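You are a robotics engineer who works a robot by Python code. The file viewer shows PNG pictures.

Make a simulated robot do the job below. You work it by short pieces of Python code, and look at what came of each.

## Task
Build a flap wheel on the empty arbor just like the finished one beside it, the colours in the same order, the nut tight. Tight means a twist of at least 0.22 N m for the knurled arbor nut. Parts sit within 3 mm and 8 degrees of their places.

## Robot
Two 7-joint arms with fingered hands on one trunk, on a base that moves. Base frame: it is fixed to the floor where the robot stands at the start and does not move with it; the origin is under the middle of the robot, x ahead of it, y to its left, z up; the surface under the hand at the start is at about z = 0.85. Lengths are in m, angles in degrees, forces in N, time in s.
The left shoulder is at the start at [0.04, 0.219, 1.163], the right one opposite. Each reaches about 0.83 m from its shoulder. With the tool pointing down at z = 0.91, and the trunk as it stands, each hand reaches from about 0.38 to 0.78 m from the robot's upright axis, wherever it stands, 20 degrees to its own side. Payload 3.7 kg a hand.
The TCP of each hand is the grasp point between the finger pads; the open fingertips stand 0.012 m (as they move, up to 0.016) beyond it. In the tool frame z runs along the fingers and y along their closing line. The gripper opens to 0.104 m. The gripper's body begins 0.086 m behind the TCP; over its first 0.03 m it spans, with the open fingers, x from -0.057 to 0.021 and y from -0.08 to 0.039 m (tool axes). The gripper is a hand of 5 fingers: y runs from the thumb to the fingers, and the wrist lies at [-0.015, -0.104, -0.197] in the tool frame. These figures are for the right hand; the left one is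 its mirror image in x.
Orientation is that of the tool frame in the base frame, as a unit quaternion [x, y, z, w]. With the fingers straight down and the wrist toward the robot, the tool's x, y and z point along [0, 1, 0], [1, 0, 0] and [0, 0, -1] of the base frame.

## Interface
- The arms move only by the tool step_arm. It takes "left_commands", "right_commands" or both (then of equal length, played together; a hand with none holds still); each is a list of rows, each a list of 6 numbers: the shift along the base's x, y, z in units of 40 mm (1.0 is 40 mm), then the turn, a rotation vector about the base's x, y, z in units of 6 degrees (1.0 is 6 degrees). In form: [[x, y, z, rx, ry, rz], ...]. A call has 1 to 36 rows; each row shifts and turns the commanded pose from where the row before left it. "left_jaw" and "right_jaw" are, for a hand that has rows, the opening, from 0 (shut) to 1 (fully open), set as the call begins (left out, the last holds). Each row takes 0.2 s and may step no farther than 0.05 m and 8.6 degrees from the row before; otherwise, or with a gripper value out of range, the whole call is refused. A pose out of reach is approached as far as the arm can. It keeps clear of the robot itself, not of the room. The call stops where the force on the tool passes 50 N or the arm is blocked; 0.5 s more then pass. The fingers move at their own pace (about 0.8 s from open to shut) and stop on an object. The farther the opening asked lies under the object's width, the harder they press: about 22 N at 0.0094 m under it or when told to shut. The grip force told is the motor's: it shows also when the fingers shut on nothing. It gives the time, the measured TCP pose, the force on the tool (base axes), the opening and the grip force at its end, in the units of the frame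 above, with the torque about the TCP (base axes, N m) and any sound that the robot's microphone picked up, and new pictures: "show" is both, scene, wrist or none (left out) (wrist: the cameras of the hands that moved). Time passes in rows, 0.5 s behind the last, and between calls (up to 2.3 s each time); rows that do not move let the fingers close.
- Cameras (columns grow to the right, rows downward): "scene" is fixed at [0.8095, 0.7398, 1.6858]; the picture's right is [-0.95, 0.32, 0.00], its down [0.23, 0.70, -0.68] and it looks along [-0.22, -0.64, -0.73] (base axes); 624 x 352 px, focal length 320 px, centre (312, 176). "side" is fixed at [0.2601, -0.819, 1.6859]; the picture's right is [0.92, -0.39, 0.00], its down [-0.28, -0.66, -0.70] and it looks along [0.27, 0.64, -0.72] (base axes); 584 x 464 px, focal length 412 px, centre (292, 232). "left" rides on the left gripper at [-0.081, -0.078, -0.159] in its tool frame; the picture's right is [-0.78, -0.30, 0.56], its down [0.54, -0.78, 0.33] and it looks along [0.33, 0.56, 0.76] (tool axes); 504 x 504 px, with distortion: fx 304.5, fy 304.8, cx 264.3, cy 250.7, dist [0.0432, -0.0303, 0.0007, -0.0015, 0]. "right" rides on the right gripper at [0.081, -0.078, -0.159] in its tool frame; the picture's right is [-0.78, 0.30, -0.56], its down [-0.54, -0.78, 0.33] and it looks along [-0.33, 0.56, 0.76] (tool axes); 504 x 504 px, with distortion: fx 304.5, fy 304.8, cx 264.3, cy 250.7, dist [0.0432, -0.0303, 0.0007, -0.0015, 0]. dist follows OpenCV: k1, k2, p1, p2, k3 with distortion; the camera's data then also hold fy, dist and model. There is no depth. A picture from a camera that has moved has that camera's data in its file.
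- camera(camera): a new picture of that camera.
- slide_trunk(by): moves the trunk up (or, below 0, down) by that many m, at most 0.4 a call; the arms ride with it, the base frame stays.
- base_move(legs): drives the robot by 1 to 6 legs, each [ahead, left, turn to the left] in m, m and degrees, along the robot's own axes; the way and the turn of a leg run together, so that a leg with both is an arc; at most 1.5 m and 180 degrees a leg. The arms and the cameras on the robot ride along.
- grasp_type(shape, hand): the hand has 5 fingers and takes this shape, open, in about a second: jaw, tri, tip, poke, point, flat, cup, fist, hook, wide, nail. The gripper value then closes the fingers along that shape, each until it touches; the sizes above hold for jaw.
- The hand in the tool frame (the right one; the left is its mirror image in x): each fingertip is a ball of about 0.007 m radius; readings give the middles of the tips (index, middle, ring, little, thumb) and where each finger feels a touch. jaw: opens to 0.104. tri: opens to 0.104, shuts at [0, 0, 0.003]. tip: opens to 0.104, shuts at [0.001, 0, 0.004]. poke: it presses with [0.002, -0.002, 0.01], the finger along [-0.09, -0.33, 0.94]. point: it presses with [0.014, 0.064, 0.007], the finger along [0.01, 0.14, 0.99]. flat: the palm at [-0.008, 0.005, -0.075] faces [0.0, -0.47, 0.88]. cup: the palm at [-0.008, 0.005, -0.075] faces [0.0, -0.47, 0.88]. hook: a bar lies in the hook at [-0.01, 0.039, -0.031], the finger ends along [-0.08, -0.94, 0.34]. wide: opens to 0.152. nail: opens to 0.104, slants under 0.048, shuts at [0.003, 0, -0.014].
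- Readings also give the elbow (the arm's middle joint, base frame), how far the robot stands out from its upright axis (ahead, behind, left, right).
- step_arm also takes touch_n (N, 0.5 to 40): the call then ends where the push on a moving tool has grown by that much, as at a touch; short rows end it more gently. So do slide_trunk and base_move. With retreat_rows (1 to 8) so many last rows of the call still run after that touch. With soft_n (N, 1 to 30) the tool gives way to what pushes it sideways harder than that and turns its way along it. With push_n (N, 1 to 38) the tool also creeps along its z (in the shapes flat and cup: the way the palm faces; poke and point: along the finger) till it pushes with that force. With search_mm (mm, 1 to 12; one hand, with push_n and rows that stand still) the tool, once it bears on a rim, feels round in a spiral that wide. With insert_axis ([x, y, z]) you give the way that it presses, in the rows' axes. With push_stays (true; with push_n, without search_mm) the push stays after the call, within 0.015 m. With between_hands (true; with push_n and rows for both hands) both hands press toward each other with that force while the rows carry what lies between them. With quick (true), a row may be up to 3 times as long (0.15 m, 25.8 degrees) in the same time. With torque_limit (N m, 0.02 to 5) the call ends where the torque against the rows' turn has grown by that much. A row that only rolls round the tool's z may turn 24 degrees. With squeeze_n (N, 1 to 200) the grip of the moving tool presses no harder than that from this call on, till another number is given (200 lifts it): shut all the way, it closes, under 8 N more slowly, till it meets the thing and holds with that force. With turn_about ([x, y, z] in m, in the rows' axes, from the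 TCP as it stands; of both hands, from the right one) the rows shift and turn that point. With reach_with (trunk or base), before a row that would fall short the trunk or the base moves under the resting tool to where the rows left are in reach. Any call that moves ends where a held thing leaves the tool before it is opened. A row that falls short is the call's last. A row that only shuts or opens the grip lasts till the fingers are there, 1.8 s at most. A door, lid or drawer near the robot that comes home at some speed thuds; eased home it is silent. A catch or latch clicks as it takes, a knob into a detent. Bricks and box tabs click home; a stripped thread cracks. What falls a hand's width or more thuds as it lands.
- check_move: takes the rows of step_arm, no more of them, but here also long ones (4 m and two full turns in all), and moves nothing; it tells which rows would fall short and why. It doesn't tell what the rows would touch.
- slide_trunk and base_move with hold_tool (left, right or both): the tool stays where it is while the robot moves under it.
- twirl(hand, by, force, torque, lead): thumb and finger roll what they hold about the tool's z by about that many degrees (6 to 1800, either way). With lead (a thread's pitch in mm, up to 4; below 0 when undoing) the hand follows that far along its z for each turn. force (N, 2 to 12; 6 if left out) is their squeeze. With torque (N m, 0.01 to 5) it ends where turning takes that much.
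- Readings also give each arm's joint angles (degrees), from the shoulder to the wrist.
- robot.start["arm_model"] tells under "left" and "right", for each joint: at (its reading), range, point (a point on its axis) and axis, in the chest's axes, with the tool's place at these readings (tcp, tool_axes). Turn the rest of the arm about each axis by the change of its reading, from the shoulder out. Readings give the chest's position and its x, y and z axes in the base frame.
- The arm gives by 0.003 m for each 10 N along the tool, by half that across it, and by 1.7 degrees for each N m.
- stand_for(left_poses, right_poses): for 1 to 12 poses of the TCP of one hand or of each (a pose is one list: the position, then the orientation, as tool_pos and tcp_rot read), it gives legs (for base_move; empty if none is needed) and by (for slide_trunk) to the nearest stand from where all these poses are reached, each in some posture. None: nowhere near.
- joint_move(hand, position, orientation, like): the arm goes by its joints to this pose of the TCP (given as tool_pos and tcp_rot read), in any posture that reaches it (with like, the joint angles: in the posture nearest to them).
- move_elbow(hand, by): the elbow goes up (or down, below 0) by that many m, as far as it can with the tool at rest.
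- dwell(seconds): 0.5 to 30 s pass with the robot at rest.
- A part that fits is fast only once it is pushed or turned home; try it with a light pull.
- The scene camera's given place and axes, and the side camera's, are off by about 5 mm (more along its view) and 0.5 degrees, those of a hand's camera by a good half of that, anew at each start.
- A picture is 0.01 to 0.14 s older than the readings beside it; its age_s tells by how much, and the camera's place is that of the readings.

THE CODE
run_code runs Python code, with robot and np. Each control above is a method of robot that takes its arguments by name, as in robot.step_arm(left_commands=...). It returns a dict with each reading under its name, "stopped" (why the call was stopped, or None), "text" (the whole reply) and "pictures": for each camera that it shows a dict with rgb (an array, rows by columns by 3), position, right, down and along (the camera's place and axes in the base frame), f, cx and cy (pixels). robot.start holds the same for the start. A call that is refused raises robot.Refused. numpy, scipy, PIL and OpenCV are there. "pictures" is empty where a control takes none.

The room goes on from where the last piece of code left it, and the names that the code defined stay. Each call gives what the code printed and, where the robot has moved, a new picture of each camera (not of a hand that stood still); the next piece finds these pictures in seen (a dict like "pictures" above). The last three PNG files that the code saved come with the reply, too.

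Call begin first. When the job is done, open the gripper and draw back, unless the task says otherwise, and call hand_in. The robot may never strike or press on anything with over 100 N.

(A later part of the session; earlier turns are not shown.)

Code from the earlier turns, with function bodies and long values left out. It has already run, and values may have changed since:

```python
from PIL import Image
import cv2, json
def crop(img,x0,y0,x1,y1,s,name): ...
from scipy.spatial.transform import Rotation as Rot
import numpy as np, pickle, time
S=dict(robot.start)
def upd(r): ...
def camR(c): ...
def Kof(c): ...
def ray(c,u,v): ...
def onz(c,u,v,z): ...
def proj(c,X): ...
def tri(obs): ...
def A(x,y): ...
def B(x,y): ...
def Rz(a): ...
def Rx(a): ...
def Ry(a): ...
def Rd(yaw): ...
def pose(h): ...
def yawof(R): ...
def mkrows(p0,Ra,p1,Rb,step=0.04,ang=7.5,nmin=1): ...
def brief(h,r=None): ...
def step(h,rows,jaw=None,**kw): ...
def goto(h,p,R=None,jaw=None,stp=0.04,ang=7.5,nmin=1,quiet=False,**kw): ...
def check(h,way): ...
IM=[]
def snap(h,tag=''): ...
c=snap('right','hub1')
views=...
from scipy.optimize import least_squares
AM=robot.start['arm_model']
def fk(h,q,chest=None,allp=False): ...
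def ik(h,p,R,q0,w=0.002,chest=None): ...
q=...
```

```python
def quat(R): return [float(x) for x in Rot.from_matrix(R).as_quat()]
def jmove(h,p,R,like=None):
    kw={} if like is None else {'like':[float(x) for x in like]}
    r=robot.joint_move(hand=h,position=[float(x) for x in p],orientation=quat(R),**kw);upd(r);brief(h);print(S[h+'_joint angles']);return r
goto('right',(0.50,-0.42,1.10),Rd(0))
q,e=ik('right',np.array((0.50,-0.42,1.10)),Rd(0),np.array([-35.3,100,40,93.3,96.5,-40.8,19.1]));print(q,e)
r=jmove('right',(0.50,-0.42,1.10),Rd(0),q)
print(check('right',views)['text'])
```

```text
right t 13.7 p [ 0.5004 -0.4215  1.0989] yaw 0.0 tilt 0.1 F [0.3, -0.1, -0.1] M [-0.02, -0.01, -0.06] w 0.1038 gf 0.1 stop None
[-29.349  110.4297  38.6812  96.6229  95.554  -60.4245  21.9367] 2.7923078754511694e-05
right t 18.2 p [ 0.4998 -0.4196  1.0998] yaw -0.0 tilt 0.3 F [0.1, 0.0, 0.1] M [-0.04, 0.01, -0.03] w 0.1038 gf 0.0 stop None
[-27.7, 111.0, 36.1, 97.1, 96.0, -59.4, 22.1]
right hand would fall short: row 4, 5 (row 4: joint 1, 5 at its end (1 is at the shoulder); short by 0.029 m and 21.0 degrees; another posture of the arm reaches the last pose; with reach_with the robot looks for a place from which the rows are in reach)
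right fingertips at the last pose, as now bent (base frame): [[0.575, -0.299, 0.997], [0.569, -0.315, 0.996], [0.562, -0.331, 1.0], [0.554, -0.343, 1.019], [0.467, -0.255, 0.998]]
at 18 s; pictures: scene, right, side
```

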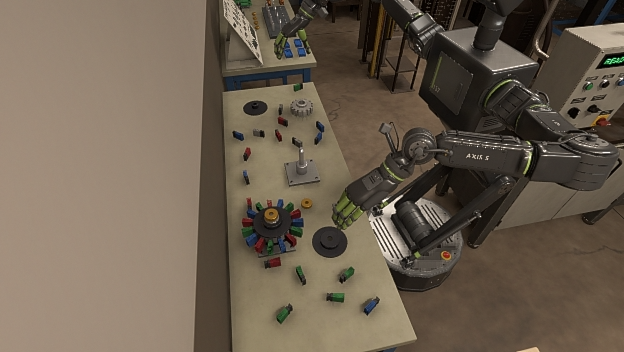

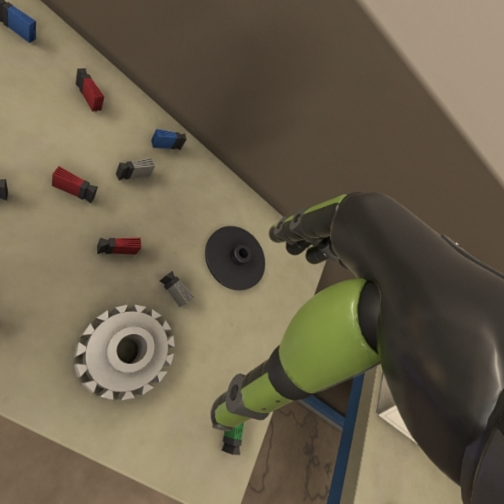

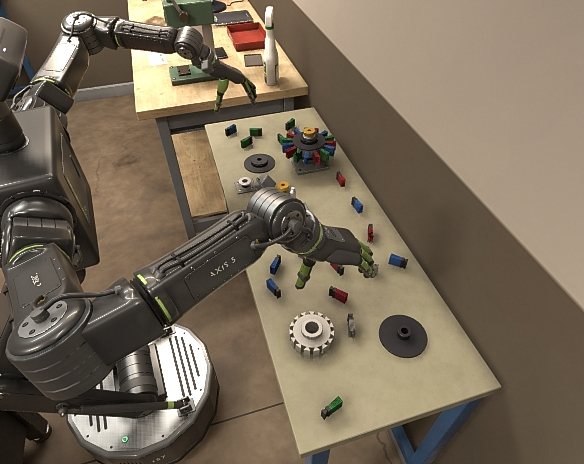

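```python
views=[((0.47,-0.43,0.96),Rd(0)),((0.52,-0.40,0.98),Rd(35)),((0.56,-0.36,0.98),Rd(70)),((0.56,-0.25,0.98),Rd(45)),((0.56,-0.28,0.97),Rd(0)),((0.52,-0.28,1.0),Rd(-30)),((0.52,-0.36,0.96),Ry(-25)@Rd(10))]
r=check('right',views);print(r['text'])
if 'every row' in r['text']:
  for i,(p,R) in enumerate(views):
    goto('right',p,R);robot.dwell(seconds=0.5);c=snap('right','cal%d'%i);print(S['right_joint angles'])
def mosaic(cs,name,n=4):
    ims=[c['rgb'] for c in cs]
    while len(ims)%n: ims.append(np.zeros_like(ims[0]))
    Image.fromarray(np.vstack([np.hstack(ims[i:i+n]) for i in range(0,len(ims),n)])).save(name)
mosaic(IM[-7:],'a.png')
```

```text
every row is in reach
right fingertips at the last pose, as now bent (base frame): [[0.572, -0.344, 0.981], [0.576, -0.361, 0.982], [0.577, -0.378, 0.987], [0.57, -0.393, 1.004], [0.468, -0.371, 0.934]]
right t 19.6 p [ 0.4693 -0.4301  0.9599] yaw 0.0 tilt 0.2 F [-1.0, -0.6, -0.4] M [-0.01, 0.0, -0.01] w 0.1038 gf 0.0 stop None
[-33.2, 99.0, 26.4, 107.1, 78.2, -47.0, 28.9]
right t 21.6 p [ 0.5215 -0.4002  0.9795] yaw 35.2 tilt 0.2 F [1.1, 0.5, -0.1] M [-0.02, 0.0, 0.02] w 0.1038 gf 0.0 stop None
[-52.3, 112.7, 41.3, 85.6, 125.2, -45.4, -34.5]
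right t 23.6 p [ 0.5597 -0.3596  0.9794] yaw 69.9 tilt 0.3 F [0.7, 0.1, 0.3] M [0.04, 0.01, -0.03] w 0.1038 gf 0.0 stop None
[-67.3, 131.3, 45.9, 58.0, 155.5, -67.1, -81.8]
right t 25.4 p [ 0.5591 -0.2518  0.9805] yaw 44.8 tilt 0.3 F [-1.0, 0.6, -0.1] M [0.01, -0.01, 0.0] w 0.1038 gf 0.1 stop None
[-53.0, 135.8, 34.1, 88.0, 142.4, -32.1, -36.4]
right t 28.0 p [ 0.5603 -0.2787  0.9699] yaw 0.2 tilt 0.3 F [-0.8, -0.5, 0.9] M [0.0, -0.01, 0.03] w 0.1038 gf 0.0 stop None
[-43.5, 146.7, 18.1, 100.5, 85.9, -23.2, 63.9]
right t 30.0 p [ 0.5205 -0.2804  1.0004] yaw -29.8 tilt 0.1 F [-0.1, -0.4, 0.4] M [0.0, 0.0, 0.04] w 0.1038 gf 0.1 stop None
[-43.8, 139.7, 34.1, 110.3, 74.7, -58.7, 97.9]
right t 32.9 p [ 0.5177 -0.3612  0.9605] yaw 10.7 tilt 24.9 F [0.2, -0.2, -0.4] M [-0.01, 0.0, 0.04] w 0.1038 gf 0.0 stop None
[-42.0, 103.3, 22.1, 116.3, 18.4, -24.5, 78.8]
at 33 s; pictures: scene, right, side
```

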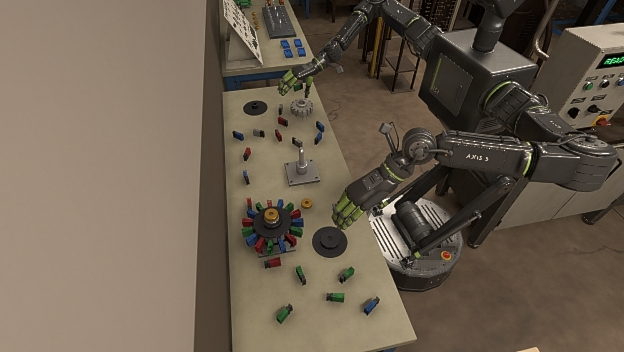

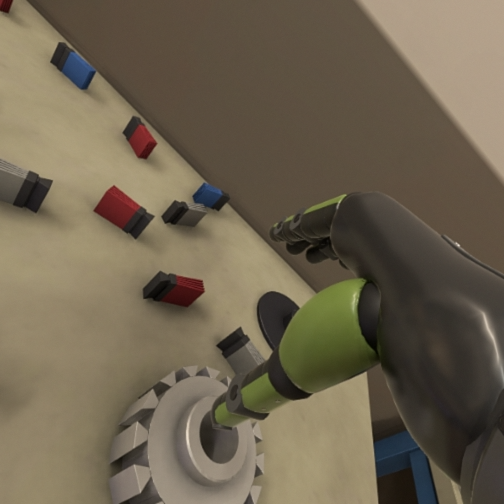

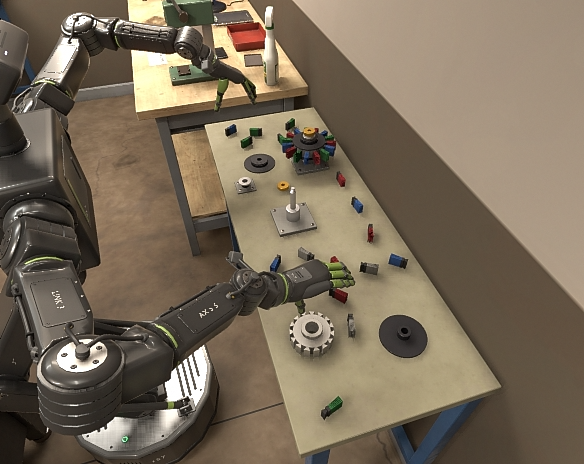

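View /workdir/runs/start0/a.png

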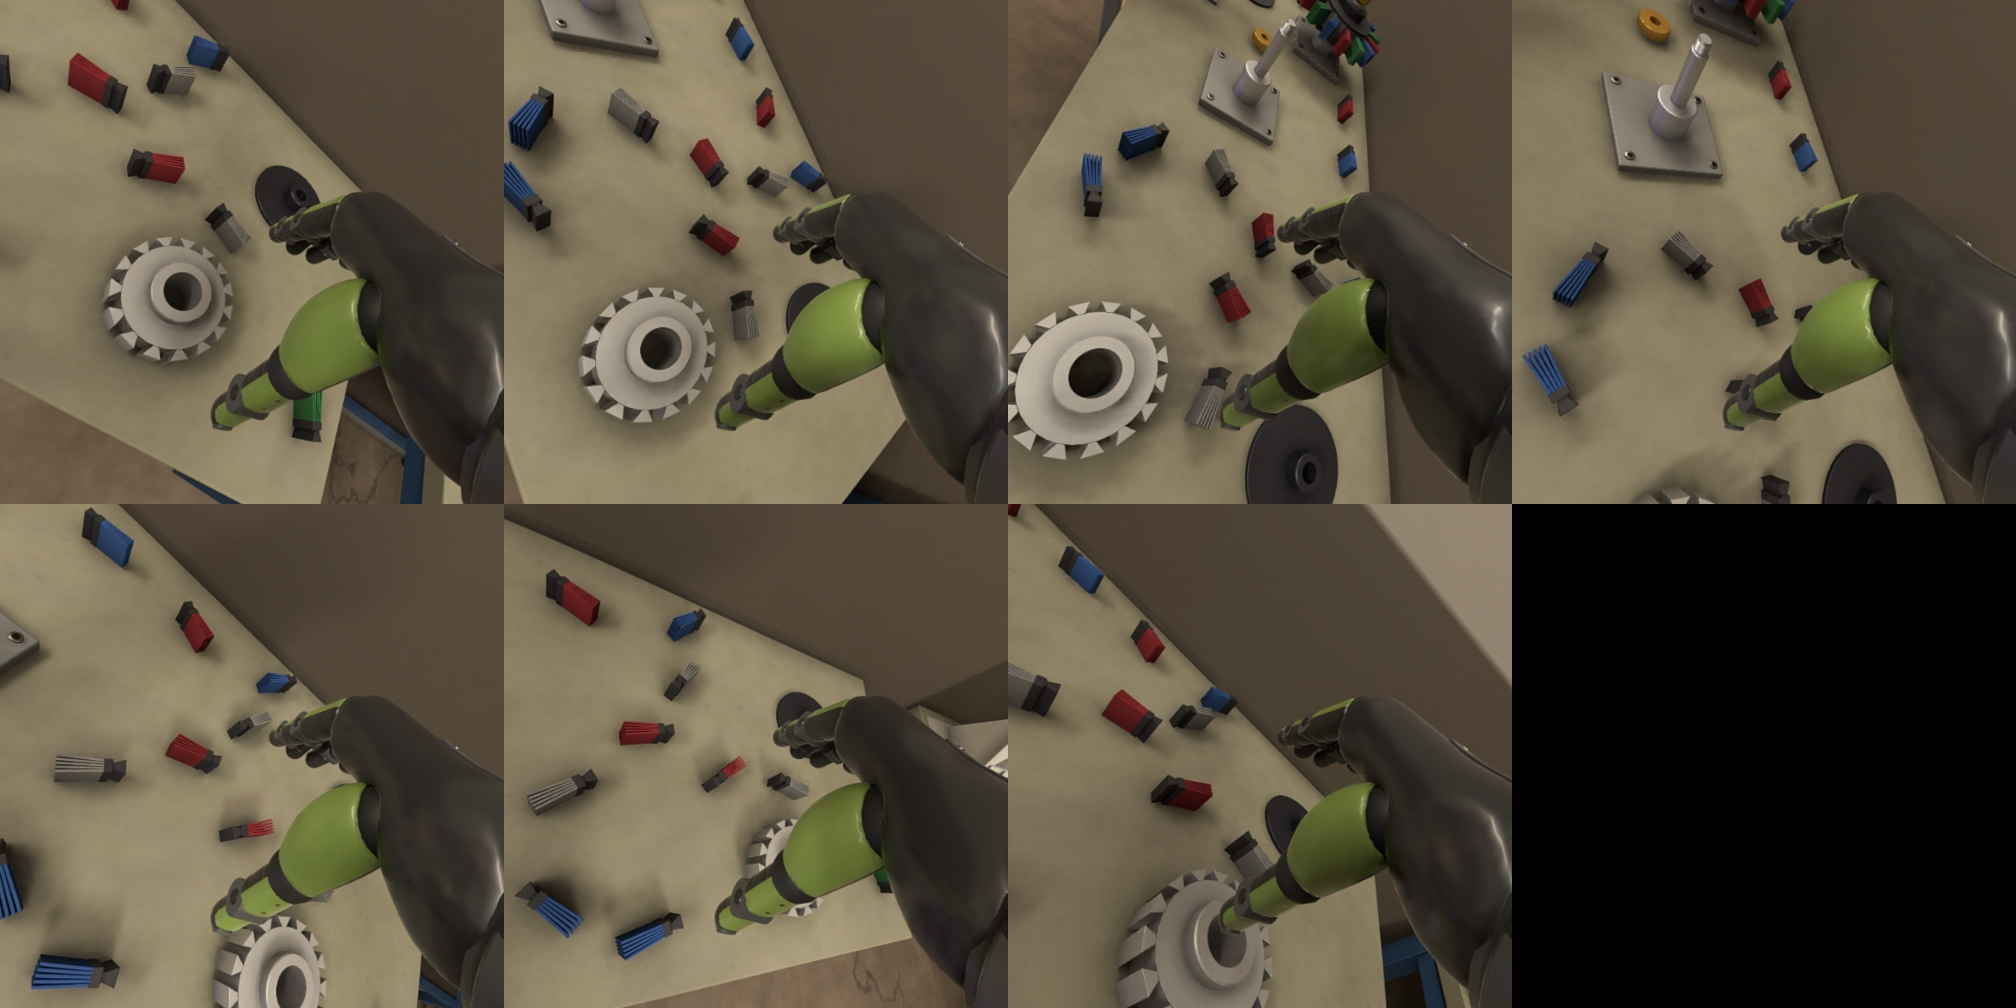

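```python
def ortho(c,cen,z,half,n=600,yaw=0):
    # image: up = +x (rotated by yaw), left = +y
    g=(np.arange(n)-(n-1)/2)*2*half/n
    V,U=np.meshgrid(g,g,indexing='ij')
    X=np.stack([-V,-U,0*U],-1).reshape(-1,3)@Rz(yaw).T+np.array([cen[0],cen[1],z])
    uv=fproj(c,X).reshape(n,n,2).astype(np.float32)
    return cv2.remap(c['rgb'],uv[...,0],uv[...,1],cv2.INTER_CUBIC)
def fproj(c,X,pos=None,R=None):
    pos=np.array(c['position']) if pos is None else pos; R=camR(c) if R is None else R
    Xc=(np.atleast_2d(X)-pos)@R
    x=Xc[:,0]/Xc[:,2];y=Xc[:,1]/Xc[:,2]
    if 'dist' in c:
        k1,k2,p1,p2,k3=c['dist'];r2=np.minimum(x*x+y*y,2.0);f=1+k1*r2+k2*r2*r2
        x,y=x*f+2*p1*x*y+p2*(r2+2*x*x),y*f+p1*(r2+2*y*y)+2*p2*x*y
    return np.stack([c['f']*x+c['cx'],c.get('fy',c['f'])*y+c['cy']],1)
T={c['tag']:c for c in IM}
X,e=tri([(T['hub1'],110,348),(T['cal0'],180,291),(T['cal1'],659-504,347),(T['cal2'],1094-1008,372)]);print(X,e)
ims=[ortho(T[k],X,0.874,0.055,500) for k in('hub1','cal0','cal1','cal2')]
Image.fromarray(np.vstack([np.hstack(ims[:2]),np.hstack(ims[2:])])).save('a.png')
for c in IM:
    if 'tp' in c: print(c['tag'],c['tR'].T@(c['position']-c['tp']),(c['tR'].T@camR(c))[:,2],c['age_s'])
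```

```text
[ 0.4817 -0.3947  0.8873] [1.19, 0.36, 0.49, 0.68]
 [-0.0812 -0.0784 -0.159 ] [0.3367 0.5544 0.7611] 0.017
model1 [-0.0811 -0.0771 -0.1585] [0.3355 0.5558 0.7606] 0.023
small1 [-0.0798 -0.078  -0.1575] [0.333  0.5554 0.762 ] 0.029
small2 [-0.0794 -0.0775 -0.1592] [0.3326 0.5579 0.7603] 0.042
mid [-0.0808 -0.0786 -0.1589] [0.3324 0.5551 0.7625] 0.037
low1 [-0.0797 -0.0794 -0.1585] [0.3366 0.5555 0.7604] 0.025
l5 [-0.0792 -0.0757 -0.157 ] [0.3337 0.5533 0.7632] 0.018
hub1 [ 0.0794 -0.0771 -0.1568] [-0.335   0.5544  0.7618] 0.041
cal0 [ 0.0809 -0.0776 -0.1578] [-0.3327  0.5567  0.7612] 0.024
cal1 [ 0.0817 -0.0783 -0.1595] [-0.3373  0.5558  0.7598] 0.033
cal2 [ 0.0808 -0.0766 -0.16  ] [-0.3366  0.5551  0.7606] 0.036
cal3 [ 0.0824 -0.0774 -0.1582] [-0.3338  0.5566  0.7608] 0.036
cal4 [ 0.0813 -0.0781 -0.1594] [-0.3341  0.5554  0.7616] 0.027
cal5 [ 0.0816 -0.0763 -0.1584] [-0.3351  0.5531  0.7627] 0.036
cal6 [ 0.0814 -0.0758 -0.1574] [-0.3336  0.5559  0.7614] 0.042
at 33 s; pictures: a.png
```

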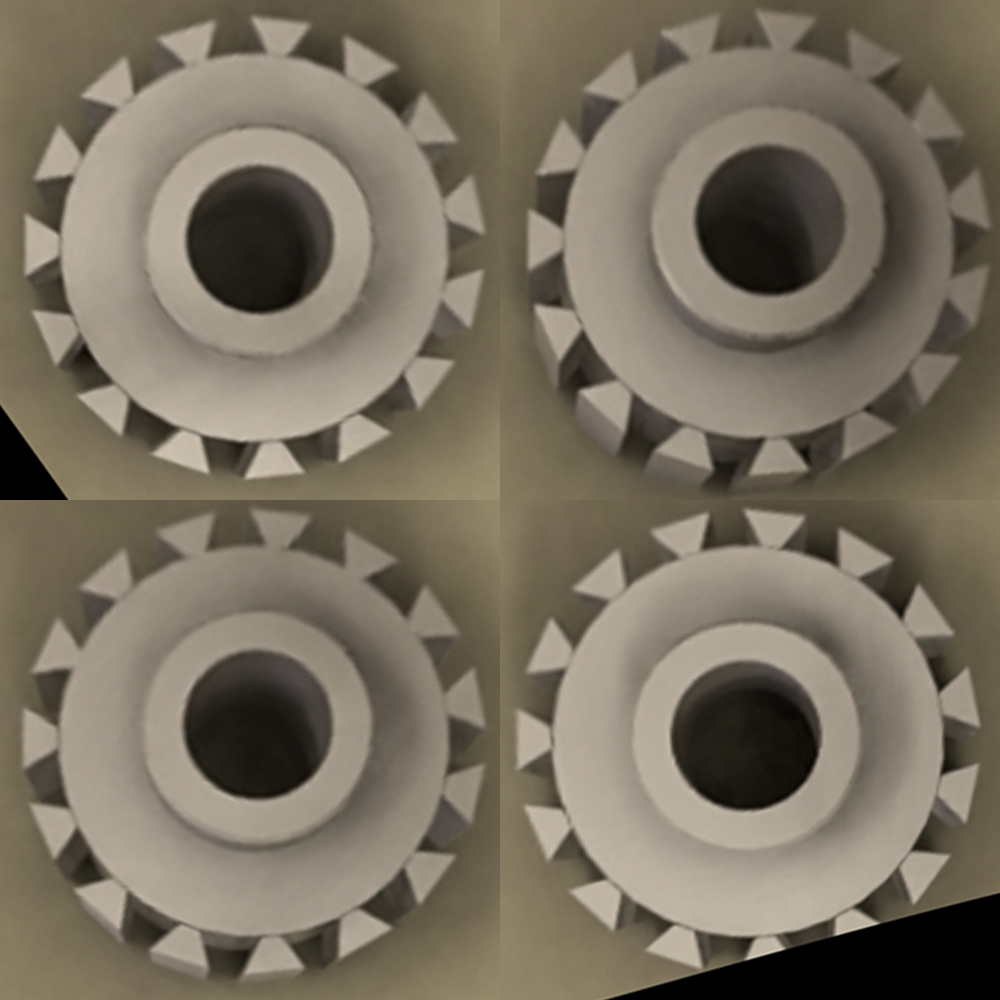

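```python
def dwell(s=0.5): return upd(robot.dwell(seconds=s))
def rel(c): return c['tR'].T@(c['position']-c['tp'])
r=goto('right',(0.52,-0.30,1.0),Rd(10),show='wrist')
c=r['pictures']['right'];print(c['position'],S['right_tool_pos'],S['chest position'],pose('right')[1].T@(c['position']-pose('right')[0]))
for i in range(4):
    c=snap('right','t');print('snap',c['position'],rel(c),c['along'])
    dwell(0.5);print('dwell',S['right_tool_pos'],S['right_tcp_rot'],S['chest position'],S['robot x, y, heading'],S['right_joint angles'])
for i in range(3):
    r=step('right',[[0]*6],show='wrist');c=r['pictures']['right'];print(c['position'],S['right_tool_pos'],S['right_tcp_rot'],pose('right')[1].T@(c['position']-pose('right')[0]))
```

```text
right t 35.5 p [ 0.521  -0.2995  0.9987] yaw 10.0 tilt 0.4 F [-0.1, 0.5, -0.1] M [-0.01, 0.0, -0.02] w 0.1038 gf 0.0 stop None
[ 0.4294 -0.232   1.1571] [0.521, -0.2995, 0.9987] [0.0025, 0.0011, 1.1616] [ 0.0812 -0.0784 -0.159 ]
snap [ 0.4294 -0.232   1.1571] [ 0.0812 -0.0784 -0.159 ] [ 0.6061 -0.2409 -0.7581]
dwell [0.5209, -0.2994, 0.9986] [0.643, 0.766, -0.002, 0.003] [0.0025, 0.0012, 1.1616] [0.0005, -0.0007, -0.0] [-32.2, 142.5, 9.8, 106.9, 103.0, -17.7, 36.7]
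snap [ 0.4294 -0.2318  1.1571] [ 0.0813 -0.0783 -0.1591] [ 0.6058 -0.2411 -0.7582]
dwell [0.521, -0.2993, 0.9987] [0.643, 0.766, -0.003, 0.004] [0.0025, 0.0012, 1.1616] [0.0005, -0.0007, -0.0] [-32.2, 142.5, 9.8, 106.9, 103.0, -17.7, 36.7]
snap [ 0.4294 -0.2318  1.1572] [ 0.0808 -0.0784 -0.1594] [ 0.606  -0.2412 -0.7581]
dwell [0.521, -0.2993, 0.9987] [0.643, 0.766, -0.003, 0.004] [0.0025, 0.0012, 1.1616] [0.0005, -0.0007, -0.0] [-32.2, 142.5, 9.8, 106.9, 103.0, -17.7, 36.7]
snap [ 0.4294 -0.2318  1.1571] [ 0.0808 -0.0784 -0.1593] [ 0.606  -0.2412 -0.7581]
dwell [0.521, -0.2994, 0.9987] [0.643, 0.766, -0.003, 0.004] [0.0025, 0.0012, 1.1616] [0.0005, -0.0007, -0.0] [-32.2, 142.5, 9.8, 106.9, 103.0, -17.7, 36.7]
[ 0.4294 -0.2318  1.1571] [0.521, -0.2994, 0.9987] [0.643, 0.766, -0.003, 0.004] [ 0.0809 -0.0784 -0.1593]
[ 0.4294 -0.2318  1.1571] [0.521, -0.2994, 0.9987] [0.643, 0.766, -0.003, 0.004] [ 0.0809 -0.0784 -0.1593]
[ 0.4294 -0.2318  1.1571] [0.521, -0.2994, 0.9987] [0.643, 0.766, -0.003, 0.004] [ 0.0809 -0.0784 -0.1593]
at 38 s; pictures: scene, right, side
```

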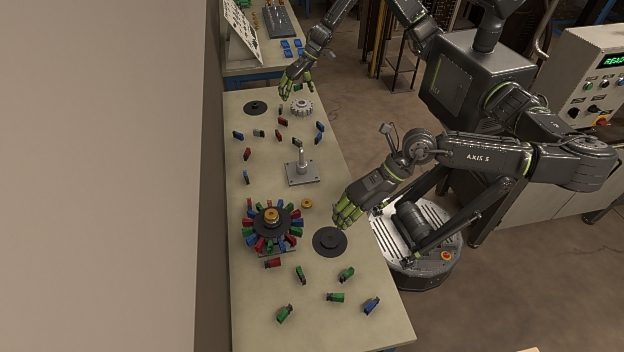

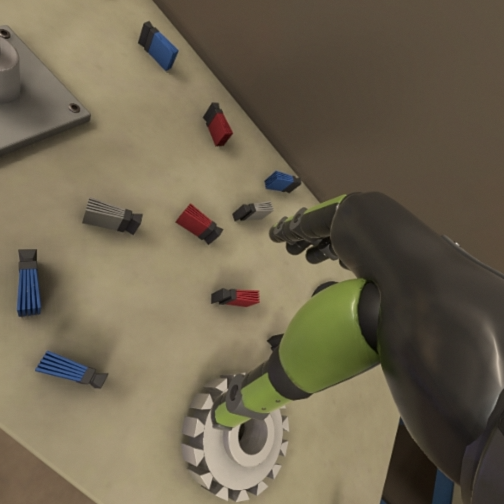

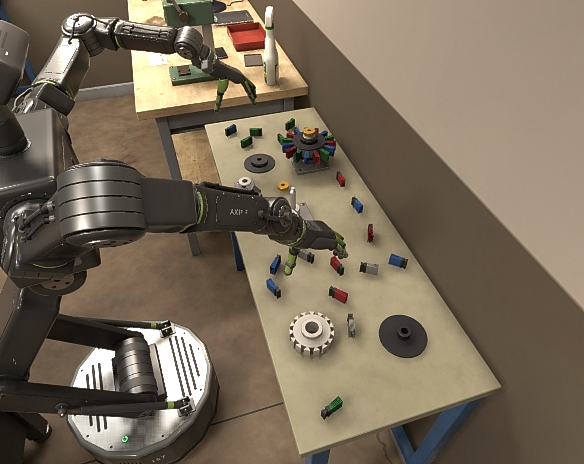

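```python
def gray(c): return cv2.cvtColor(c['rgb'],cv2.COLOR_RGB2GRAY).astype(np.float32)
ref=gray(c)[100:400,10:210];win=cv2.createHanningWindow((200,300),cv2.CV_32F)
rng=np.random.default_rng(0)
for i in range(10):
    d=rng.normal(size=3);d=d/np.linalg.norm(d)*0.4
    step('right',[list(d)+[0,0,0]]);r=step('right',[list(-d)+[0,0,0]]+[[0]*6]*(i%2)*2,show='wrist')
    c2=r['pictures']['right'];sh=cv2.phaseCorrelate(ref.copy(),gray(c2)[100:400,10:210].copy(),win)[0]
    c3=snap('right','t');sh3=cv2.phaseCorrelate(ref.copy(),gray(c3)[100:400,10:210].copy(),win)[0]
    print(S['right_tool_pos'],S['right_tcp_rot'],np.round(sh,2),np.round(sh3,2),c2['position'],c3['position'],S['right_joint angles'])
```

```text
[0.5217, -0.2994, 0.999] [0.643, 0.766, -0.002, 0.003] [-0.8  -0.88] [-0.83 -0.9 ] [ 0.4304 -0.2325  1.1572] [ 0.4304 -0.2325  1.1572] [-34.2, 135.9, 16.5, 106.9, 95.3, -24.8, 39.8]
[0.5196, -0.2986, 1.0] [0.643, 0.766, -0.003, 0.004] [-0.56 -0.03] [-0.55 -0.04] [ 0.4304 -0.232   1.1574] [ 0.4304 -0.232   1.1574] [-35.3, 133.6, 19.5, 106.9, 93.2, -27.5, 40.2]
[0.5233, -0.2989, 0.9978] [0.643, 0.766, -0.002, 0.003] [-0.97  1.03] [-0.99  1.03] [ 0.4319 -0.232   1.1575] [ 0.4319 -0.232   1.1575] [-37.2, 131.2, 23.0, 106.6, 91.0, -30.4, 40.5]
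[0.5211, -0.2989, 0.9983] [0.643, 0.766, -0.002, 0.003] [0.19 0.2 ] [0.18 0.18] [ 0.4292 -0.2311  1.1581] [ 0.4292 -0.2311  1.1581] [-37.0, 131.0, 23.0, 106.9, 90.8, -30.5, 40.6]
[0.5214, -0.2998, 1.0] [0.643, 0.766, -0.004, 0.003] [-0.24  0.06] [-0.26  0.05] [ 0.4297 -0.2313  1.1584] [ 0.4297 -0.2313  1.1584] [-36.9, 131.0, 22.9, 106.8, 91.1, -30.6, 40.3]
[0.5217, -0.2992, 0.9996] [0.643, 0.766, -0.002, 0.003] [0.02 0.1 ] [0.03 0.12] [ 0.429  -0.2313  1.1586] [ 0.429  -0.2313  1.1586] [-36.8, 131.0, 22.9, 106.9, 90.9, -30.6, 40.5]
[0.5202, -0.2993, 0.9989] [0.643, 0.766, -0.002, 0.003] [-0.02 -0.29] [ 0.01 -0.27] [ 0.4287 -0.2316  1.1585] [ 0.4287 -0.2316  1.1585] [-36.8, 130.9, 22.9, 107.0, 90.8, -30.6, 40.5]
[0.5208, -0.2991, 0.9987] [0.643, 0.766, -0.002, 0.003] [-0.21  0.74] [-0.23  0.74] [ 0.4293 -0.231   1.157 ] [ 0.4293 -0.231   1.157 ] [-36.8, 131.0, 22.9, 106.9, 90.9, -30.6, 40.5]
[0.5208, -0.2987, 0.9991] [0.643, 0.766, -0.002, 0.004] [ 0.57 -0.2 ] [ 0.59 -0.17] [ 0.4285 -0.2307  1.1576] [ 0.4285 -0.2307  1.1576] [-36.8, 130.9, 22.8, 107.1, 90.5, -30.5, 40.8]
[0.5213, -0.2991, 0.9996] [0.643, 0.766, -0.002, 0.003] [-0.34  0.7 ] [-0.35  0.71] [ 0.4309 -0.2317  1.1577] [ 0.4309 -0.2317  1.1577] [-37.0, 131.0, 23.1, 106.8, 90.9, -30.6, 40.5]
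at 54 s; pictures: scene, side
```

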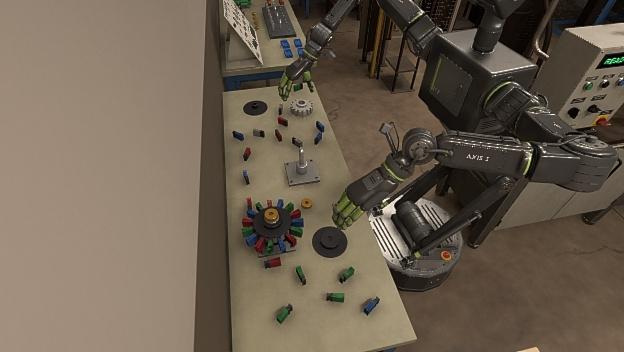

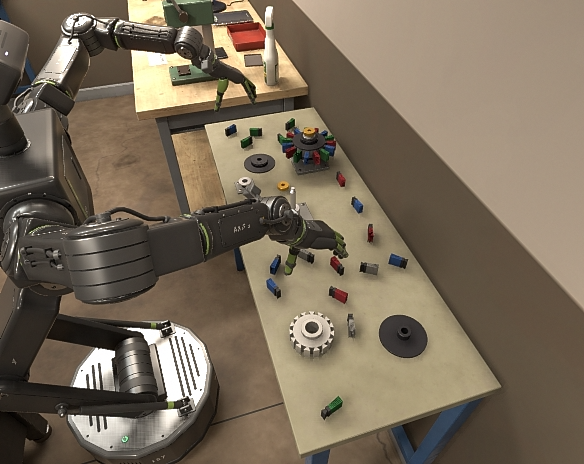

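```python
Xp=onz(c,110,250,0.86)
for c3 in IM[-10:]:
    sh3=cv2.phaseCorrelate(ref.copy(),gray(c3)[100:400,10:210].copy(),win)[0]
    print(np.round(sh3,2),(fproj(c3,Xp)-fproj(c,Xp))[0].round(2),rel(c3))
RR=[c_ for c_ in IM if c_['hand']=='right']
print(np.mean([rel(x) for x in RR],0),np.std([rel(x) for x in RR],0))
print(Rot.from_matrix([x['tR'].T@camR(x) for x in RR]).mean().as_matrix())
```

```text
[-0.83 -0.9 ] [-1.03  1.02] [ 0.0806 -0.0782 -0.1588]
[-0.55 -0.04] [-0.75  1.44] [ 0.0795 -0.0762 -0.1582]
[-0.99  1.03] [-1.97  2.94] [ 0.0806 -0.0783 -0.1603]
[0.18 0.18] [1.23 0.82] [ 0.0816 -0.0786 -0.1605]
[-0.26  0.05] [0.88 0.49] [ 0.0818 -0.0788 -0.159 ]
[0.03 0.12] [1.08 0.65] [ 0.0818 -0.0794 -0.1597]
[ 0.01 -0.27] [1.26 0.23] [ 0.0814 -0.0783 -0.1602]
[-0.23  0.74] [1.3  0.64] [ 0.0818 -0.0782 -0.159 ]
[ 0.59 -0.17] [1.89 1.44] [ 0.0816 -0.0788 -0.1594]
[-0.35  0.71] [-0.55  1.64] [ 0.0809 -0.0772 -0.1587]
[ 0.0811 -0.0778 -0.159 ] [0.0007 0.0009 0.0009]
[[-0.7764 -0.5337 -0.3351]
 [ 0.2951 -0.7778  0.5549]
 [-0.5568  0.332   0.7614]]
at 54 s; pictures: none, as the robot has not moved
```

```python
c=IM[-1]
def pick(c,u,v,z=0.874): return onz(c,u,v,z)
ims=[]
for cc,u,v in [(T['cal4'],75,466),(T['cal4'],90,262),(T['cal3'],36,372),(T['cal3'],70,275),(T['cal2'],84,180),(T['hub1'],252,455)]:
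    X=pick(cc,u,v);print(X,cc['position'])
    ims.append(ortho(cc,X,0.874,0.032,400))
Image.fromarray(np.vstack([np.hstack(ims[:3]),np.hstack(ims[3:])])).save('a.png')
```

```text
[ 0.4499 -0.2429  0.874 ] [ 0.4826 -0.1974  1.1295]
[ 0.5655 -0.1778  0.874 ] [ 0.4826 -0.1974  1.1295]
[ 0.4478 -0.2384  0.874 ] [ 0.4453 -0.2483  1.1381]
[ 0.4795 -0.1783  0.874 ] [ 0.4453 -0.2483  1.1381]
[ 0.4492 -0.2425  0.874 ] [ 0.458  -0.4044  1.1395]
[ 0.4509 -0.5551  0.874 ] [ 0.4423 -0.3687  1.159 ]
at 54 s; pictures: a.png
```

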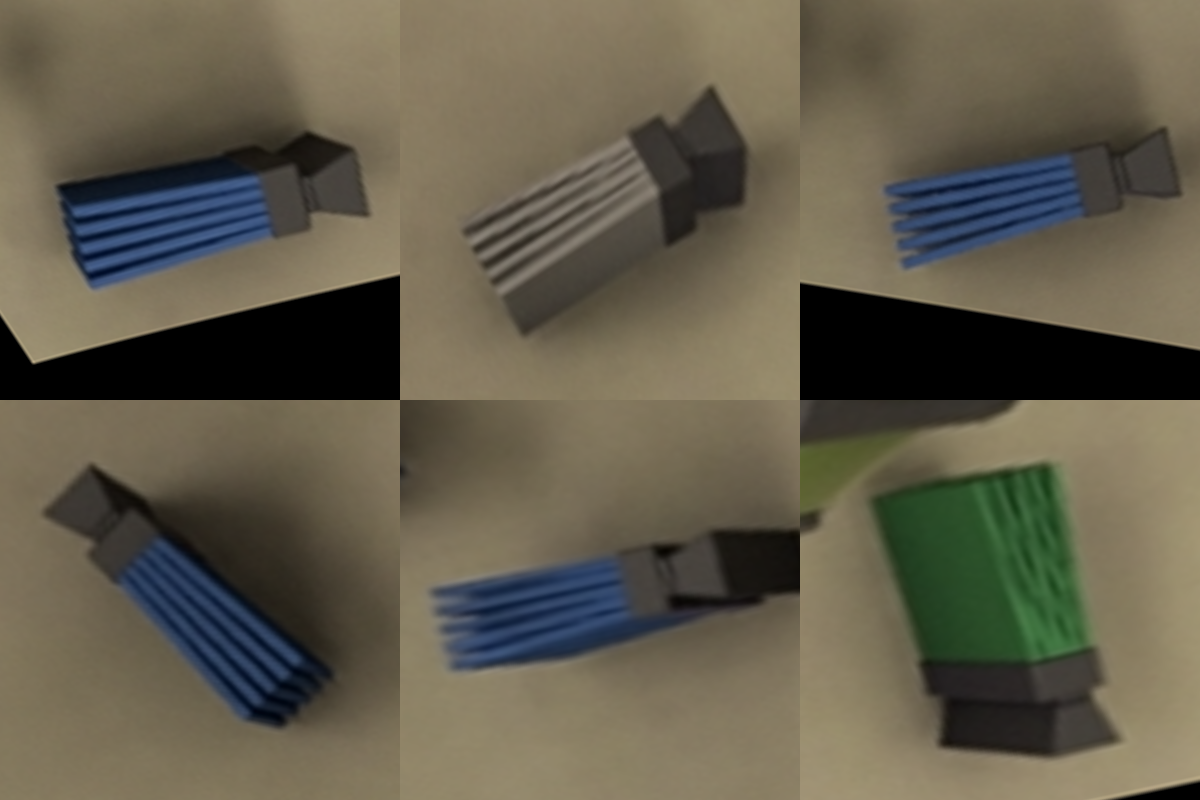

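```python
src=r'''
from scipy.ndimage import map_coordinates
from scipy.sparse import lil_matrix
def circ(r,n=48): 
    a=np.arange(n)*2*np.pi/n; return np.stack([r*np.cos(a),r*np.sin(a)],1)
# prism: dict(poly (ccw), z0,z1, smooth, solid, skip)
def prism(poly,z0,z1,smooth=False,solid=True,top=True,bot=True,vert=True,skip=(),k=3):
    return dict(poly=np.array(poly,float),z0=z0,z1=z1,smooth=smooth,solid=solid,top=top,bot=bot,vert=vert,skip=skip,k=k)
def edges_of(pr):
    P_=pr['poly'];n=len(P_);k=1 if pr['smooth'] else pr['k'];A_=[];D=[];ty=[]
    ts=(np.arange(k)+0.5)/k
    Q=np.roll(P_,-1,0);idx=[i for i in range(n) if i not in pr['skip']]
    if pr['smooth']:
        xy=P_; d=Q-np.roll(P_,1,0)
    else:
        xy=(P_[idx,None,:]+(Q-P_)[idx,None,:]*ts[None,:,None]).reshape(-1,2); d=np.repeat((Q-P_)[idx],k,0)
    for z,on in((pr['z1'],pr['top']),(pr['z0'],pr['bot'])):
        if on: A_.append(np.c_[xy,np.full(len(xy),z)]);D.append(np.c_[d,np.zeros(len(d))])
    if pr['vert'] and not pr['smooth']:
        zz=pr['z0']+(pr['z1']-pr['z0'])*(np.arange(4)+0.5)/4
        A_.append(np.c_[np.repeat(P_,4,0),np.tile(zz,n)]);D.append(np.tile([0,0,1.],(4*n,1)))
    return np.vstack(A_),np.vstack(D)
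def model_pts(M):
    e=[edges_of(p) for p in M if p['top'] or p['bot'] or p['vert']];A_=np.vstack([x[0] for x in e]);D=np.vstack([x[1] for x in e])
    return A_,D/np.linalg.norm(D,axis=1)[:,None]
def occluded(M,X,o,eps=0.00015):
    d=o-X;occ=np.zeros(len(X),bool)
    for pr in M:
        if not pr['solid']: continue
        P_=pr['poly'];E=np.roll(P_,-1,0)-P_;N=np.stack([E[:,1],-E[:,0]],1);N/=np.linalg.norm(N,axis=1)[:,None]
        N3=np.vstack([np.c_[N,np.zeros(len(N))],[0,0,1],[0,0,-1]]);b=np.r_[(N*P_).sum(1),pr['z1'],-pr['z0']]-eps
        num=b[None]-X@N3.T;den=d@N3.T
        with np.errstate(divide='ignore',invalid='ignore'): t=num/den
        t0=np.where(den<0,t,-np.inf).max(1);t1=np.where(den>0,t,np.inf).min(1)
        occ|=(np.maximum(t0,0)<np.minimum(t1,1))
    return occ
def feat(c):
    if 'feat' not in c:
        f=(c['rgb'].astype(np.float32)/255)
        c['feat']=cv2.GaussianBlur(f,(0,0),0.5)
    return c['feat']
def search(c,uv,nr,rng_,thr=0.012):
    s=np.arange(-rng_-1,rng_+1.01,0.25);tg=np.stack([-nr[:,1],nr[:,0]],1);F=feat(c);prof=0
    for o in(-0.8,0,0.8):
        pp=(uv[:,None,:]+nr[:,None,:]*s[None,:,None]+tg[:,None,:]*o).astype(np.float32)
        prof=prof+cv2.remap(F,pp[...,0],pp[...,1],cv2.INTER_CUBIC)/3
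    g=np.linalg.norm(prof[:,4:]-prof[:,:-4],axis=2);s=s[2:-2]
    pk=(g[:,1:-1]>=g[:,:-2])&(g[:,1:-1]>g[:,2:])
    sc_=np.where(pk,np.sqrt(g[:,1:-1])*np.exp(-0.5*(s[1:-1]/(0.7*rng_))**2),0)
    j=sc_.argmax(1)+1;i=np.arange(len(uv));a,b,cc=g[i,j-1],g[i,j],g[i,j+1]
    off=s[j]+0.25*np.clip(0.5*(a-cc)/(a-2*b+cc-1e-9),-1,1)
    return off,np.where((sc_.max(1)>0)&(b>thr),b,0)
def visible(c,M,p,R,pos,Rc,others=(),mask=None):
    A_,D=model_pts(M);X=A_@R.T+p
    ok=~occluded(M,A_,R.T@(pos-p))
    for M2,p2,R2 in others: ok&=~occluded(M2,(X-p2)@R2,R2.T@(pos-p2))
    ok&=((X-pos)@Rc[:,2])>0.03
    uv=fproj(c,X,pos,Rc);t=fproj(c,X+0.0005*D@R.T,pos,Rc)-uv;L=np.linalg.norm(t,axis=1);t/=L[:,None]+1e-12
    H,W=c['rgb'].shape[:2];ok&=(uv[:,0]>4)&(uv[:,0]<W-5)&(uv[:,1]>4)&(uv[:,1]<H-5)&(L>0.08)
    if mask is None: mask=c.get('mask')
    if mask is not None:
        ii=np.clip(uv.round().astype(int),0,[W-1,H-1]);ok&=~mask[ii[:,1],ii[:,0]]
    return ok,uv,np.stack([-t[:,1],t[:,0]],1)
HUB=dict(rc=0.0425,ro=0.0503,wi=0.0032,wo=0.013,h=0.024,rb=0.0240,hb=0.012,ri=0.0155)
def hub_model(g=None):
    g=g or HUB   # origin at the middle of the top face (teeth level); slot 0 along +x
    M=[prism(circ(g['rc'],45),-g['h'],0,True,bot=False),prism(circ(g['rb'],40),0,g['hb'],True),prism(circ(g['ri'],40),0,g['hb'],True,solid=False,bot=False)]
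    for i in range(15):
        R2=Rz(24*i+12)[:2,:2]
        M.append(prism(np.array([[g['rc'],-g['wi']/2],[g['ro'],-g['wo']/2],[g['ro'],g['wo']/2],[g['rc'],g['wi']/2]])@R2.T,-g['h'],0,skip=(3,),k=2))
    return M
FL=dict(we=0.0111,wn=0.0048,l1=0.0085,l2=0.0098,l3=0.0158,l4=0.046,wb=0.0106,wf0=0.0098,wf1=0.0135,h=0.024)
def flap_model(g=None):
    g=g or FL    # origin at the top middle of the root's end; +x toward the leaves
    h=g['h']
    return [prism([[0,-g['we']/2],[g['l1'],-g['wn']/2],[g['l1'],g['wn']/2],[0,g['we']/2]],-h,0,skip=(1,),k=3),
            prism([[g['l2'],-g['wb']/2],[g['l3'],-g['wb']/2],[g['l3'],g['wb']/2],[g['l2'],g['wb']/2]],-h,0,k=3),
            prism([[g['l3'],-g['wf0']/2],[g['l4'],-g['wf1']/2],[g['l4'],g['wf1']/2],[g['l3'],g['wf0']/2]],-h,0,skip=(3,),k=7)]
def overlay(c,items,box=None,s=4,pos=None,Rc=None,size=None):
    pos=np.array(c['position']) if pos is None else pos;Rc=camR(c) if Rc is None else Rc;pts=[]
    for M,p,R in items:
        ok,uv,nr=visible(c,M,p,R,pos,Rc);pts.append(uv[ok])
    pts=np.vstack(pts)
    if box is None:
        m=(pts.max(0)+pts.min(0))/2 if len(pts) else np.array([252,252.]);r=max((pts.max(0)-pts.min(0)).max()/2+8,20) if len(pts) else 250;box=(m[0]-r,m[1]-r,m[0]+r,m[1]+r)
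    if size: s=size/(box[2]-box[0])
    Aff=np.array([[s,0,-box[0]*s],[0,s,-box[1]*s]]);im=cv2.warpAffine(c['rgb'],Aff,(int(round((box[2]-box[0])*s)),int(round((box[3]-box[1])*s))),flags=cv2.INTER_CUBIC)
    for u,v in pts: cv2.circle(im,(int((u-box[0])*s*16),int((v-box[1])*s*16)),22,(255,255,0),-1,cv2.LINE_AA,4)
    return im
def grid(ims,name,n=3):
    ims=list(ims)
    while len(ims)%n: ims.append(np.zeros_like(ims[0]))
    im=Image.fromarray(np.vstack([np.hstack(ims[i:i+n]) for i in range(0,len(ims),n)]))
    if max(im.size)>1250: k=1250/max(im.size);im=im.resize((int(im.size[0]*k),int(im.size[1]*k)),Image.LANCZOS)
    im.save(name)
'''
exec(src)
# mask of the open right hand: pixels that stay alike over all right pictures
RR=[T[k] for k in('hub1','cal0','cal1','cal2','cal3','cal4','cal5','cal6')]
m=np.zeros((504,504),np.uint8)
cv2.fillPoly(m,[np.array([(264,232),(280,214),(345,188),(385,187),(504,262),(504,504),(462,504),(410,455),(378,370),(300,405),(270,420),(232,436),(208,432),(206,405),(228,372),(270,350),(284,312),(320,282),(345,275),(335,266),(305,268),(280,254),(266,244)])],1)
MASK_R_OPEN=m>0
for c in RR: c['mask']=MASK_R_OPEN
hubp=np.array([0.4815,-0.3945,0.874])
grid([overlay(c,[(hub_model(),hubp,Rz(5.5))],size=400) for c in RR[:4]]+[np.ascontiguousarray(cv2.resize(np.where(MASK_R_OPEN[...,None],RR[0]['rgb']//3,RR[0]['rgb']),(400,400)))],'a.png')
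```

```text
at 54 s; pictures: a.png
```

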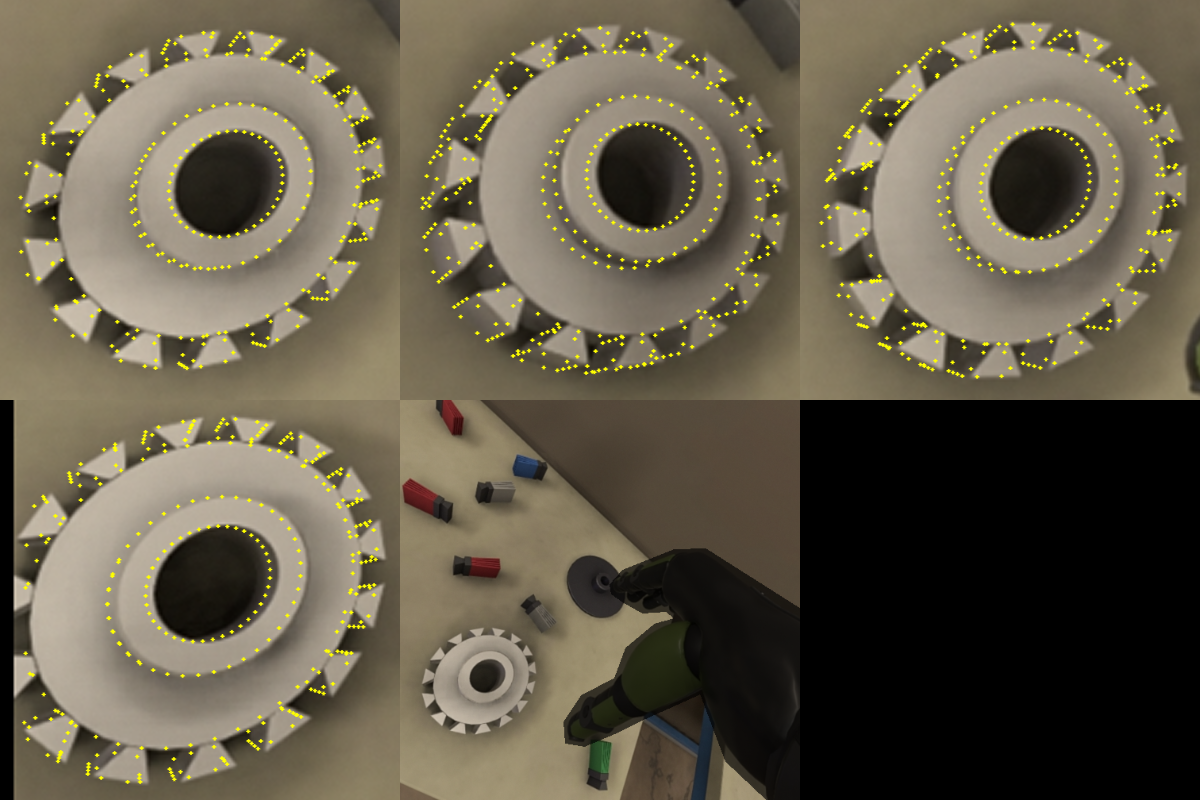

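```python
views=[((0.55,-0.12,1.03),Rd(0)),((0.62,-0.12,1.02),Rd(25)),((0.66,-0.14,1.0),Rd(55)),((0.68,-0.06,1.03),Rd(10)),((0.56,-0.02,1.04),Rd(-15)),((0.60,0.05,1.05),Rd(20))]
r=check('right',views);print(r['text'])
if 'every row' in r['text']:
  for i,(p,R) in enumerate(views):
    goto('right',p,R);dwell(0.5);c=snap('right','arb%d'%i);c['mask']=MASK_R_OPEN;print(S['right_joint angles'],S['chest position'])
  grid([c['rgb'] for c in IM[-6:]],'a.png')
T={c['tag']:c for c in IM}
```

```text
right hand would fall short: row 2, 3, 4, 5, 6 (row 2: joint 1, 2 at its end (1 is at the shoulder); short by 0.033 m and 11.0 degrees; another posture of the arm reaches the last pose; with reach_with the robot looks for a place from which the rows are in reach)
right fingertips at the last pose, as now bent (base frame): [[0.653, 0.076, 1.046], [0.66, 0.06, 1.045], [0.666, 0.044, 1.049], [0.669, 0.029, 1.068], [0.545, 0.03, 1.048]]
at 54 s; pictures: scene, side
```

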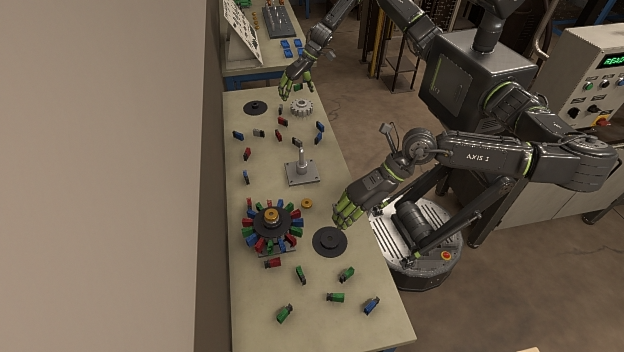

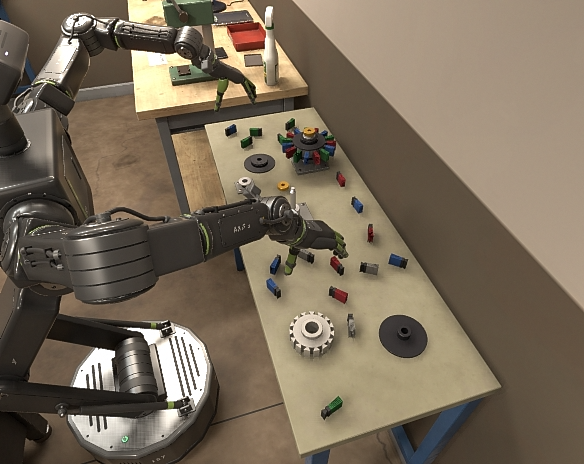

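```python
def rod(a,th):
    K=np.array([[0,-a[2],a[1]],[a[2],0,-a[0]],[-a[1],a[0],0]]);return np.eye(3)+np.sin(th)*K+(1-np.cos(th))*K@K
AX={h:np.array(AM[h]['axis'])/np.linalg.norm(AM[h]['axis'],axis=1)[:,None] for h in AM};PT={h:np.array(AM[h]['point']) for h in AM}
def fkj(h,q,cp,cR):
    Rr=cR.copy();t=cp.copy();ax=[];pt=[]
    for i in range(7):
        a=AX[h][i];p=PT[h][i];ax.append(Rr@a);pt.append(Rr@p+t)
        Ri=rod(a,np.radians(q[i]-AM[h]['at'][i]));t=t+Rr@(p-Ri@p);Rr=Rr@Ri
    P_=Rr@np.array(AM[h]['tcp'])+t;R_=Rr@np.array(AM[h]['tool_axes']).T
    ax=np.array(ax);pt=np.array(pt)
    return P_,R_,np.vstack([np.cross(ax,P_-pt).T,ax.T]),pt
def ik2(h,p,R,q0,cp=None,cR=None,it=60):
    cp=np.array(S['chest position']) if cp is None else np.array(cp,float);cR=np.array(S['chest axes']).T if cR is None else cR
    lo,hi=np.array(AM[h]['range']).T;q=np.clip(np.array(q0,float),lo+2,hi-2);mid=(lo+hi)/2;hw=(hi-lo)/2
    for k in range(it):
        P_,R_,J,pt=fkj(h,q,cp,cR);e=np.r_[p-P_,0.2*cv2.Rodrigues(R@R_.T)[0][:,0]];J=J*np.array([1,1,1,.2,.2,.2])[:,None]
        Ji=J.T@np.linalg.inv(J@J.T+1e-4*np.eye(6));dq=Ji@e
        if k<it-8:
            g=-((q-mid)/hw)**5*0.25;dq+=(np.eye(7)-Ji@J)@g
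        dq*=min(1,0.3/np.abs(dq).max()) if np.abs(dq).max()>0 else 1
        q=np.clip(q+np.degrees(dq),lo+2,hi-2)
    P_,R_,J,pt=fkj(h,q,cp,cR);e=np.r_[p-P_,0.2*cv2.Rodrigues(R@R_.T)[0][:,0]]
    return q,np.linalg.norm(e)*1000,pt
def allik(h,p,R,n=40,**kw):
    lo,hi=np.array(AM[h]['range']).T;out=[]
    for i in range(n):
        q,e,pt=ik2(h,np.array(p),R,rng.uniform(lo,hi),**kw)
        if e<1 and not any(np.abs(q-o[0]).max()<35 for o in out): out.append((q,pt))
    return out
for q,pt in allik('right',(0.60,-0.08,0.95),Rd(0)): print(q.round(),pt[3])
print()
for q,pt in allik('left',(0.60,0.08,0.95),Rd(0)): print(q.round(),pt[3])
```

```text
[ 82.  26. -81.  87.  50. -76.  63.] [ 0.3328 -0.3382  1.126 ]
[  96.   26. -101.   87. -119.   66. -109.] [ 0.3346 -0.3369  1.1883]
[ 55.  10. -36.  87.  18. -96.  35.] [ 0.3069 -0.2592  0.9937]

[ 74.  23. -70.  87.  43. -83.  57.] [0.3304 0.3304 1.0886]
[  95.   25. -100.   87. -120.   66. -110.] [0.3359 0.3382 1.1849]
[ 47.  -7. -16.  87.  -4. -98.  16.] [0.284 0.179 0.962]
at 54 s; pictures: none, as the robot has not moved
```

```python
def sweep(h,p,q0,cp=None):
    res=[]
    for sg in(1,-1):
        q,e,_=ik2(h,np.array(p),Rd(0),q0,cp=cp);last=None
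        if e>1: return None
        for y in range(0,181,10):
            q,e,pt=ik2(h,np.array(p),Rd(sg*y),q,cp=cp,it=25)
            if e>1: break
            last=(sg*y,q.round(),pt[3].round(2))
        res.append(last)
    return res
qa=np.array([82,26,-81,87,50,-76,63.]);qb=np.array([96,26,-101,87,-119,66,-109.])
for p in[(0.6,-0.08,0.93),(0.55,-0.03,0.93),(0.66,-0.03,0.93),(0.46,-0.24,0.87),(0.62,-0.30,0.87),(0.75,-0.1,0.87),(0.67,-0.47,0.87)]:
    print(p)
    for q0 in(qa,qb): print('  ',sweep('right',p,q0))
```

```text
(0.6, -0.08, 0.93)
   [(110, array([ 84.,   0., -61.,  11.,  97., -96., -99.]), array([ 0.36, -0.2 ,  1.14])), (-90, array([  90.,   -8., -102.,   33.,   71., -107.,  128.]), array([ 0.35, -0.15,  1.16]))]
   [(40, array([  90.,   31.,  -97.,   80.,  -96.,   47., -168.]), array([ 0.32, -0.36,  1.16])), (-90, array([  92.,   -9., -111.,   33.,  -99.,  105.,  -51.]), array([ 0.35, -0.15,  1.17]))]
(0.55, -0.03, 0.93)
   [(130, array([  82.,    2.,  -71.,   30.,  106., -100., -100.]), array([ 0.36, -0.21,  1.12])), (-100, array([  92.,  -13., -108.,   37.,   87., -112.,  146.]), array([ 0.35, -0.13,  1.17]))]
   [(50, array([  91.,   30.,  -99.,   89.,  -96.,   46., -168.]), array([ 0.33, -0.36,  1.17])), (-100, array([  94.,  -13., -113.,   37.,  -88.,  110.,  -34.]), array([ 0.35, -0.13,  1.18]))]
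(0.66, -0.03, 0.93)
   [(70, array([ 80.,   2., -58.,  25.,  87., -71., -55.]), array([ 0.36, -0.21,  1.12])), (-50, array([ 85., -11., -84.,  30.,  45., -90.,  92.]), array([ 0.35, -0.14,  1.14]))]
   [(30, array([  90.,   15.,  -97.,   59.,  -97.,   48., -162.]), array([ 0.35, -0.28,  1.16])), (-50, array([  91.,  -12., -106.,   30., -113.,   85.,  -85.]), array([ 0.35, -0.13,  1.16]))]
(0.46, -0.24, 0.87)
   [(180, array([  85.,   32., -100.,   67.,  112., -107., -145.]), array([ 0.32, -0.37,  1.13])), (-110, array([  96.,   29., -117.,   91.,   89., -102.,  170.]), array([ 0.33, -0.36,  1.18]))]
   [(30, array([  78.,   69.,  -95.,  115., -117.,   43., -153.]), array([ 0.17, -0.5 ,  1.13])), (-180, array([  91.,   31., -111.,   67.,  -61.,  102.,   33.]), array([ 0.32, -0.36,  1.16]))]
(0.62, -0.3, 0.87)
   [(70, array([ 69.,  31., -50.,  34.,  93., -80., -77.]), array([ 0.31, -0.37,  1.08])), (-110, array([  81.,    7.,  -88.,   19.,   54., -101.,  121.]), array([ 0.35, -0.24,  1.11]))]
   [(10, array([  85.,   50., -100.,   77., -106.,   41., -153.]), array([ 0.26, -0.45,  1.14])), (-110, array([  83.,    7., -106.,   19., -107.,   98.,  -58.]), array([ 0.36, -0.24,  1.12]))]
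(0.75, -0.1, 0.87)
   None
   None
(0.67, -0.47, 0.87)
   [(10, array([ 73.,  35., -50.,  19.,  79., -55., -38.]), array([ 0.3 , -0.39,  1.1 ])), (-70, array([ 76.,  23., -62.,  19.,  30., -70.,  71.]), array([ 0.33, -0.33,  1.1 ]))]
   None
at 54 s; pictures: none, as the robot has not moved
```

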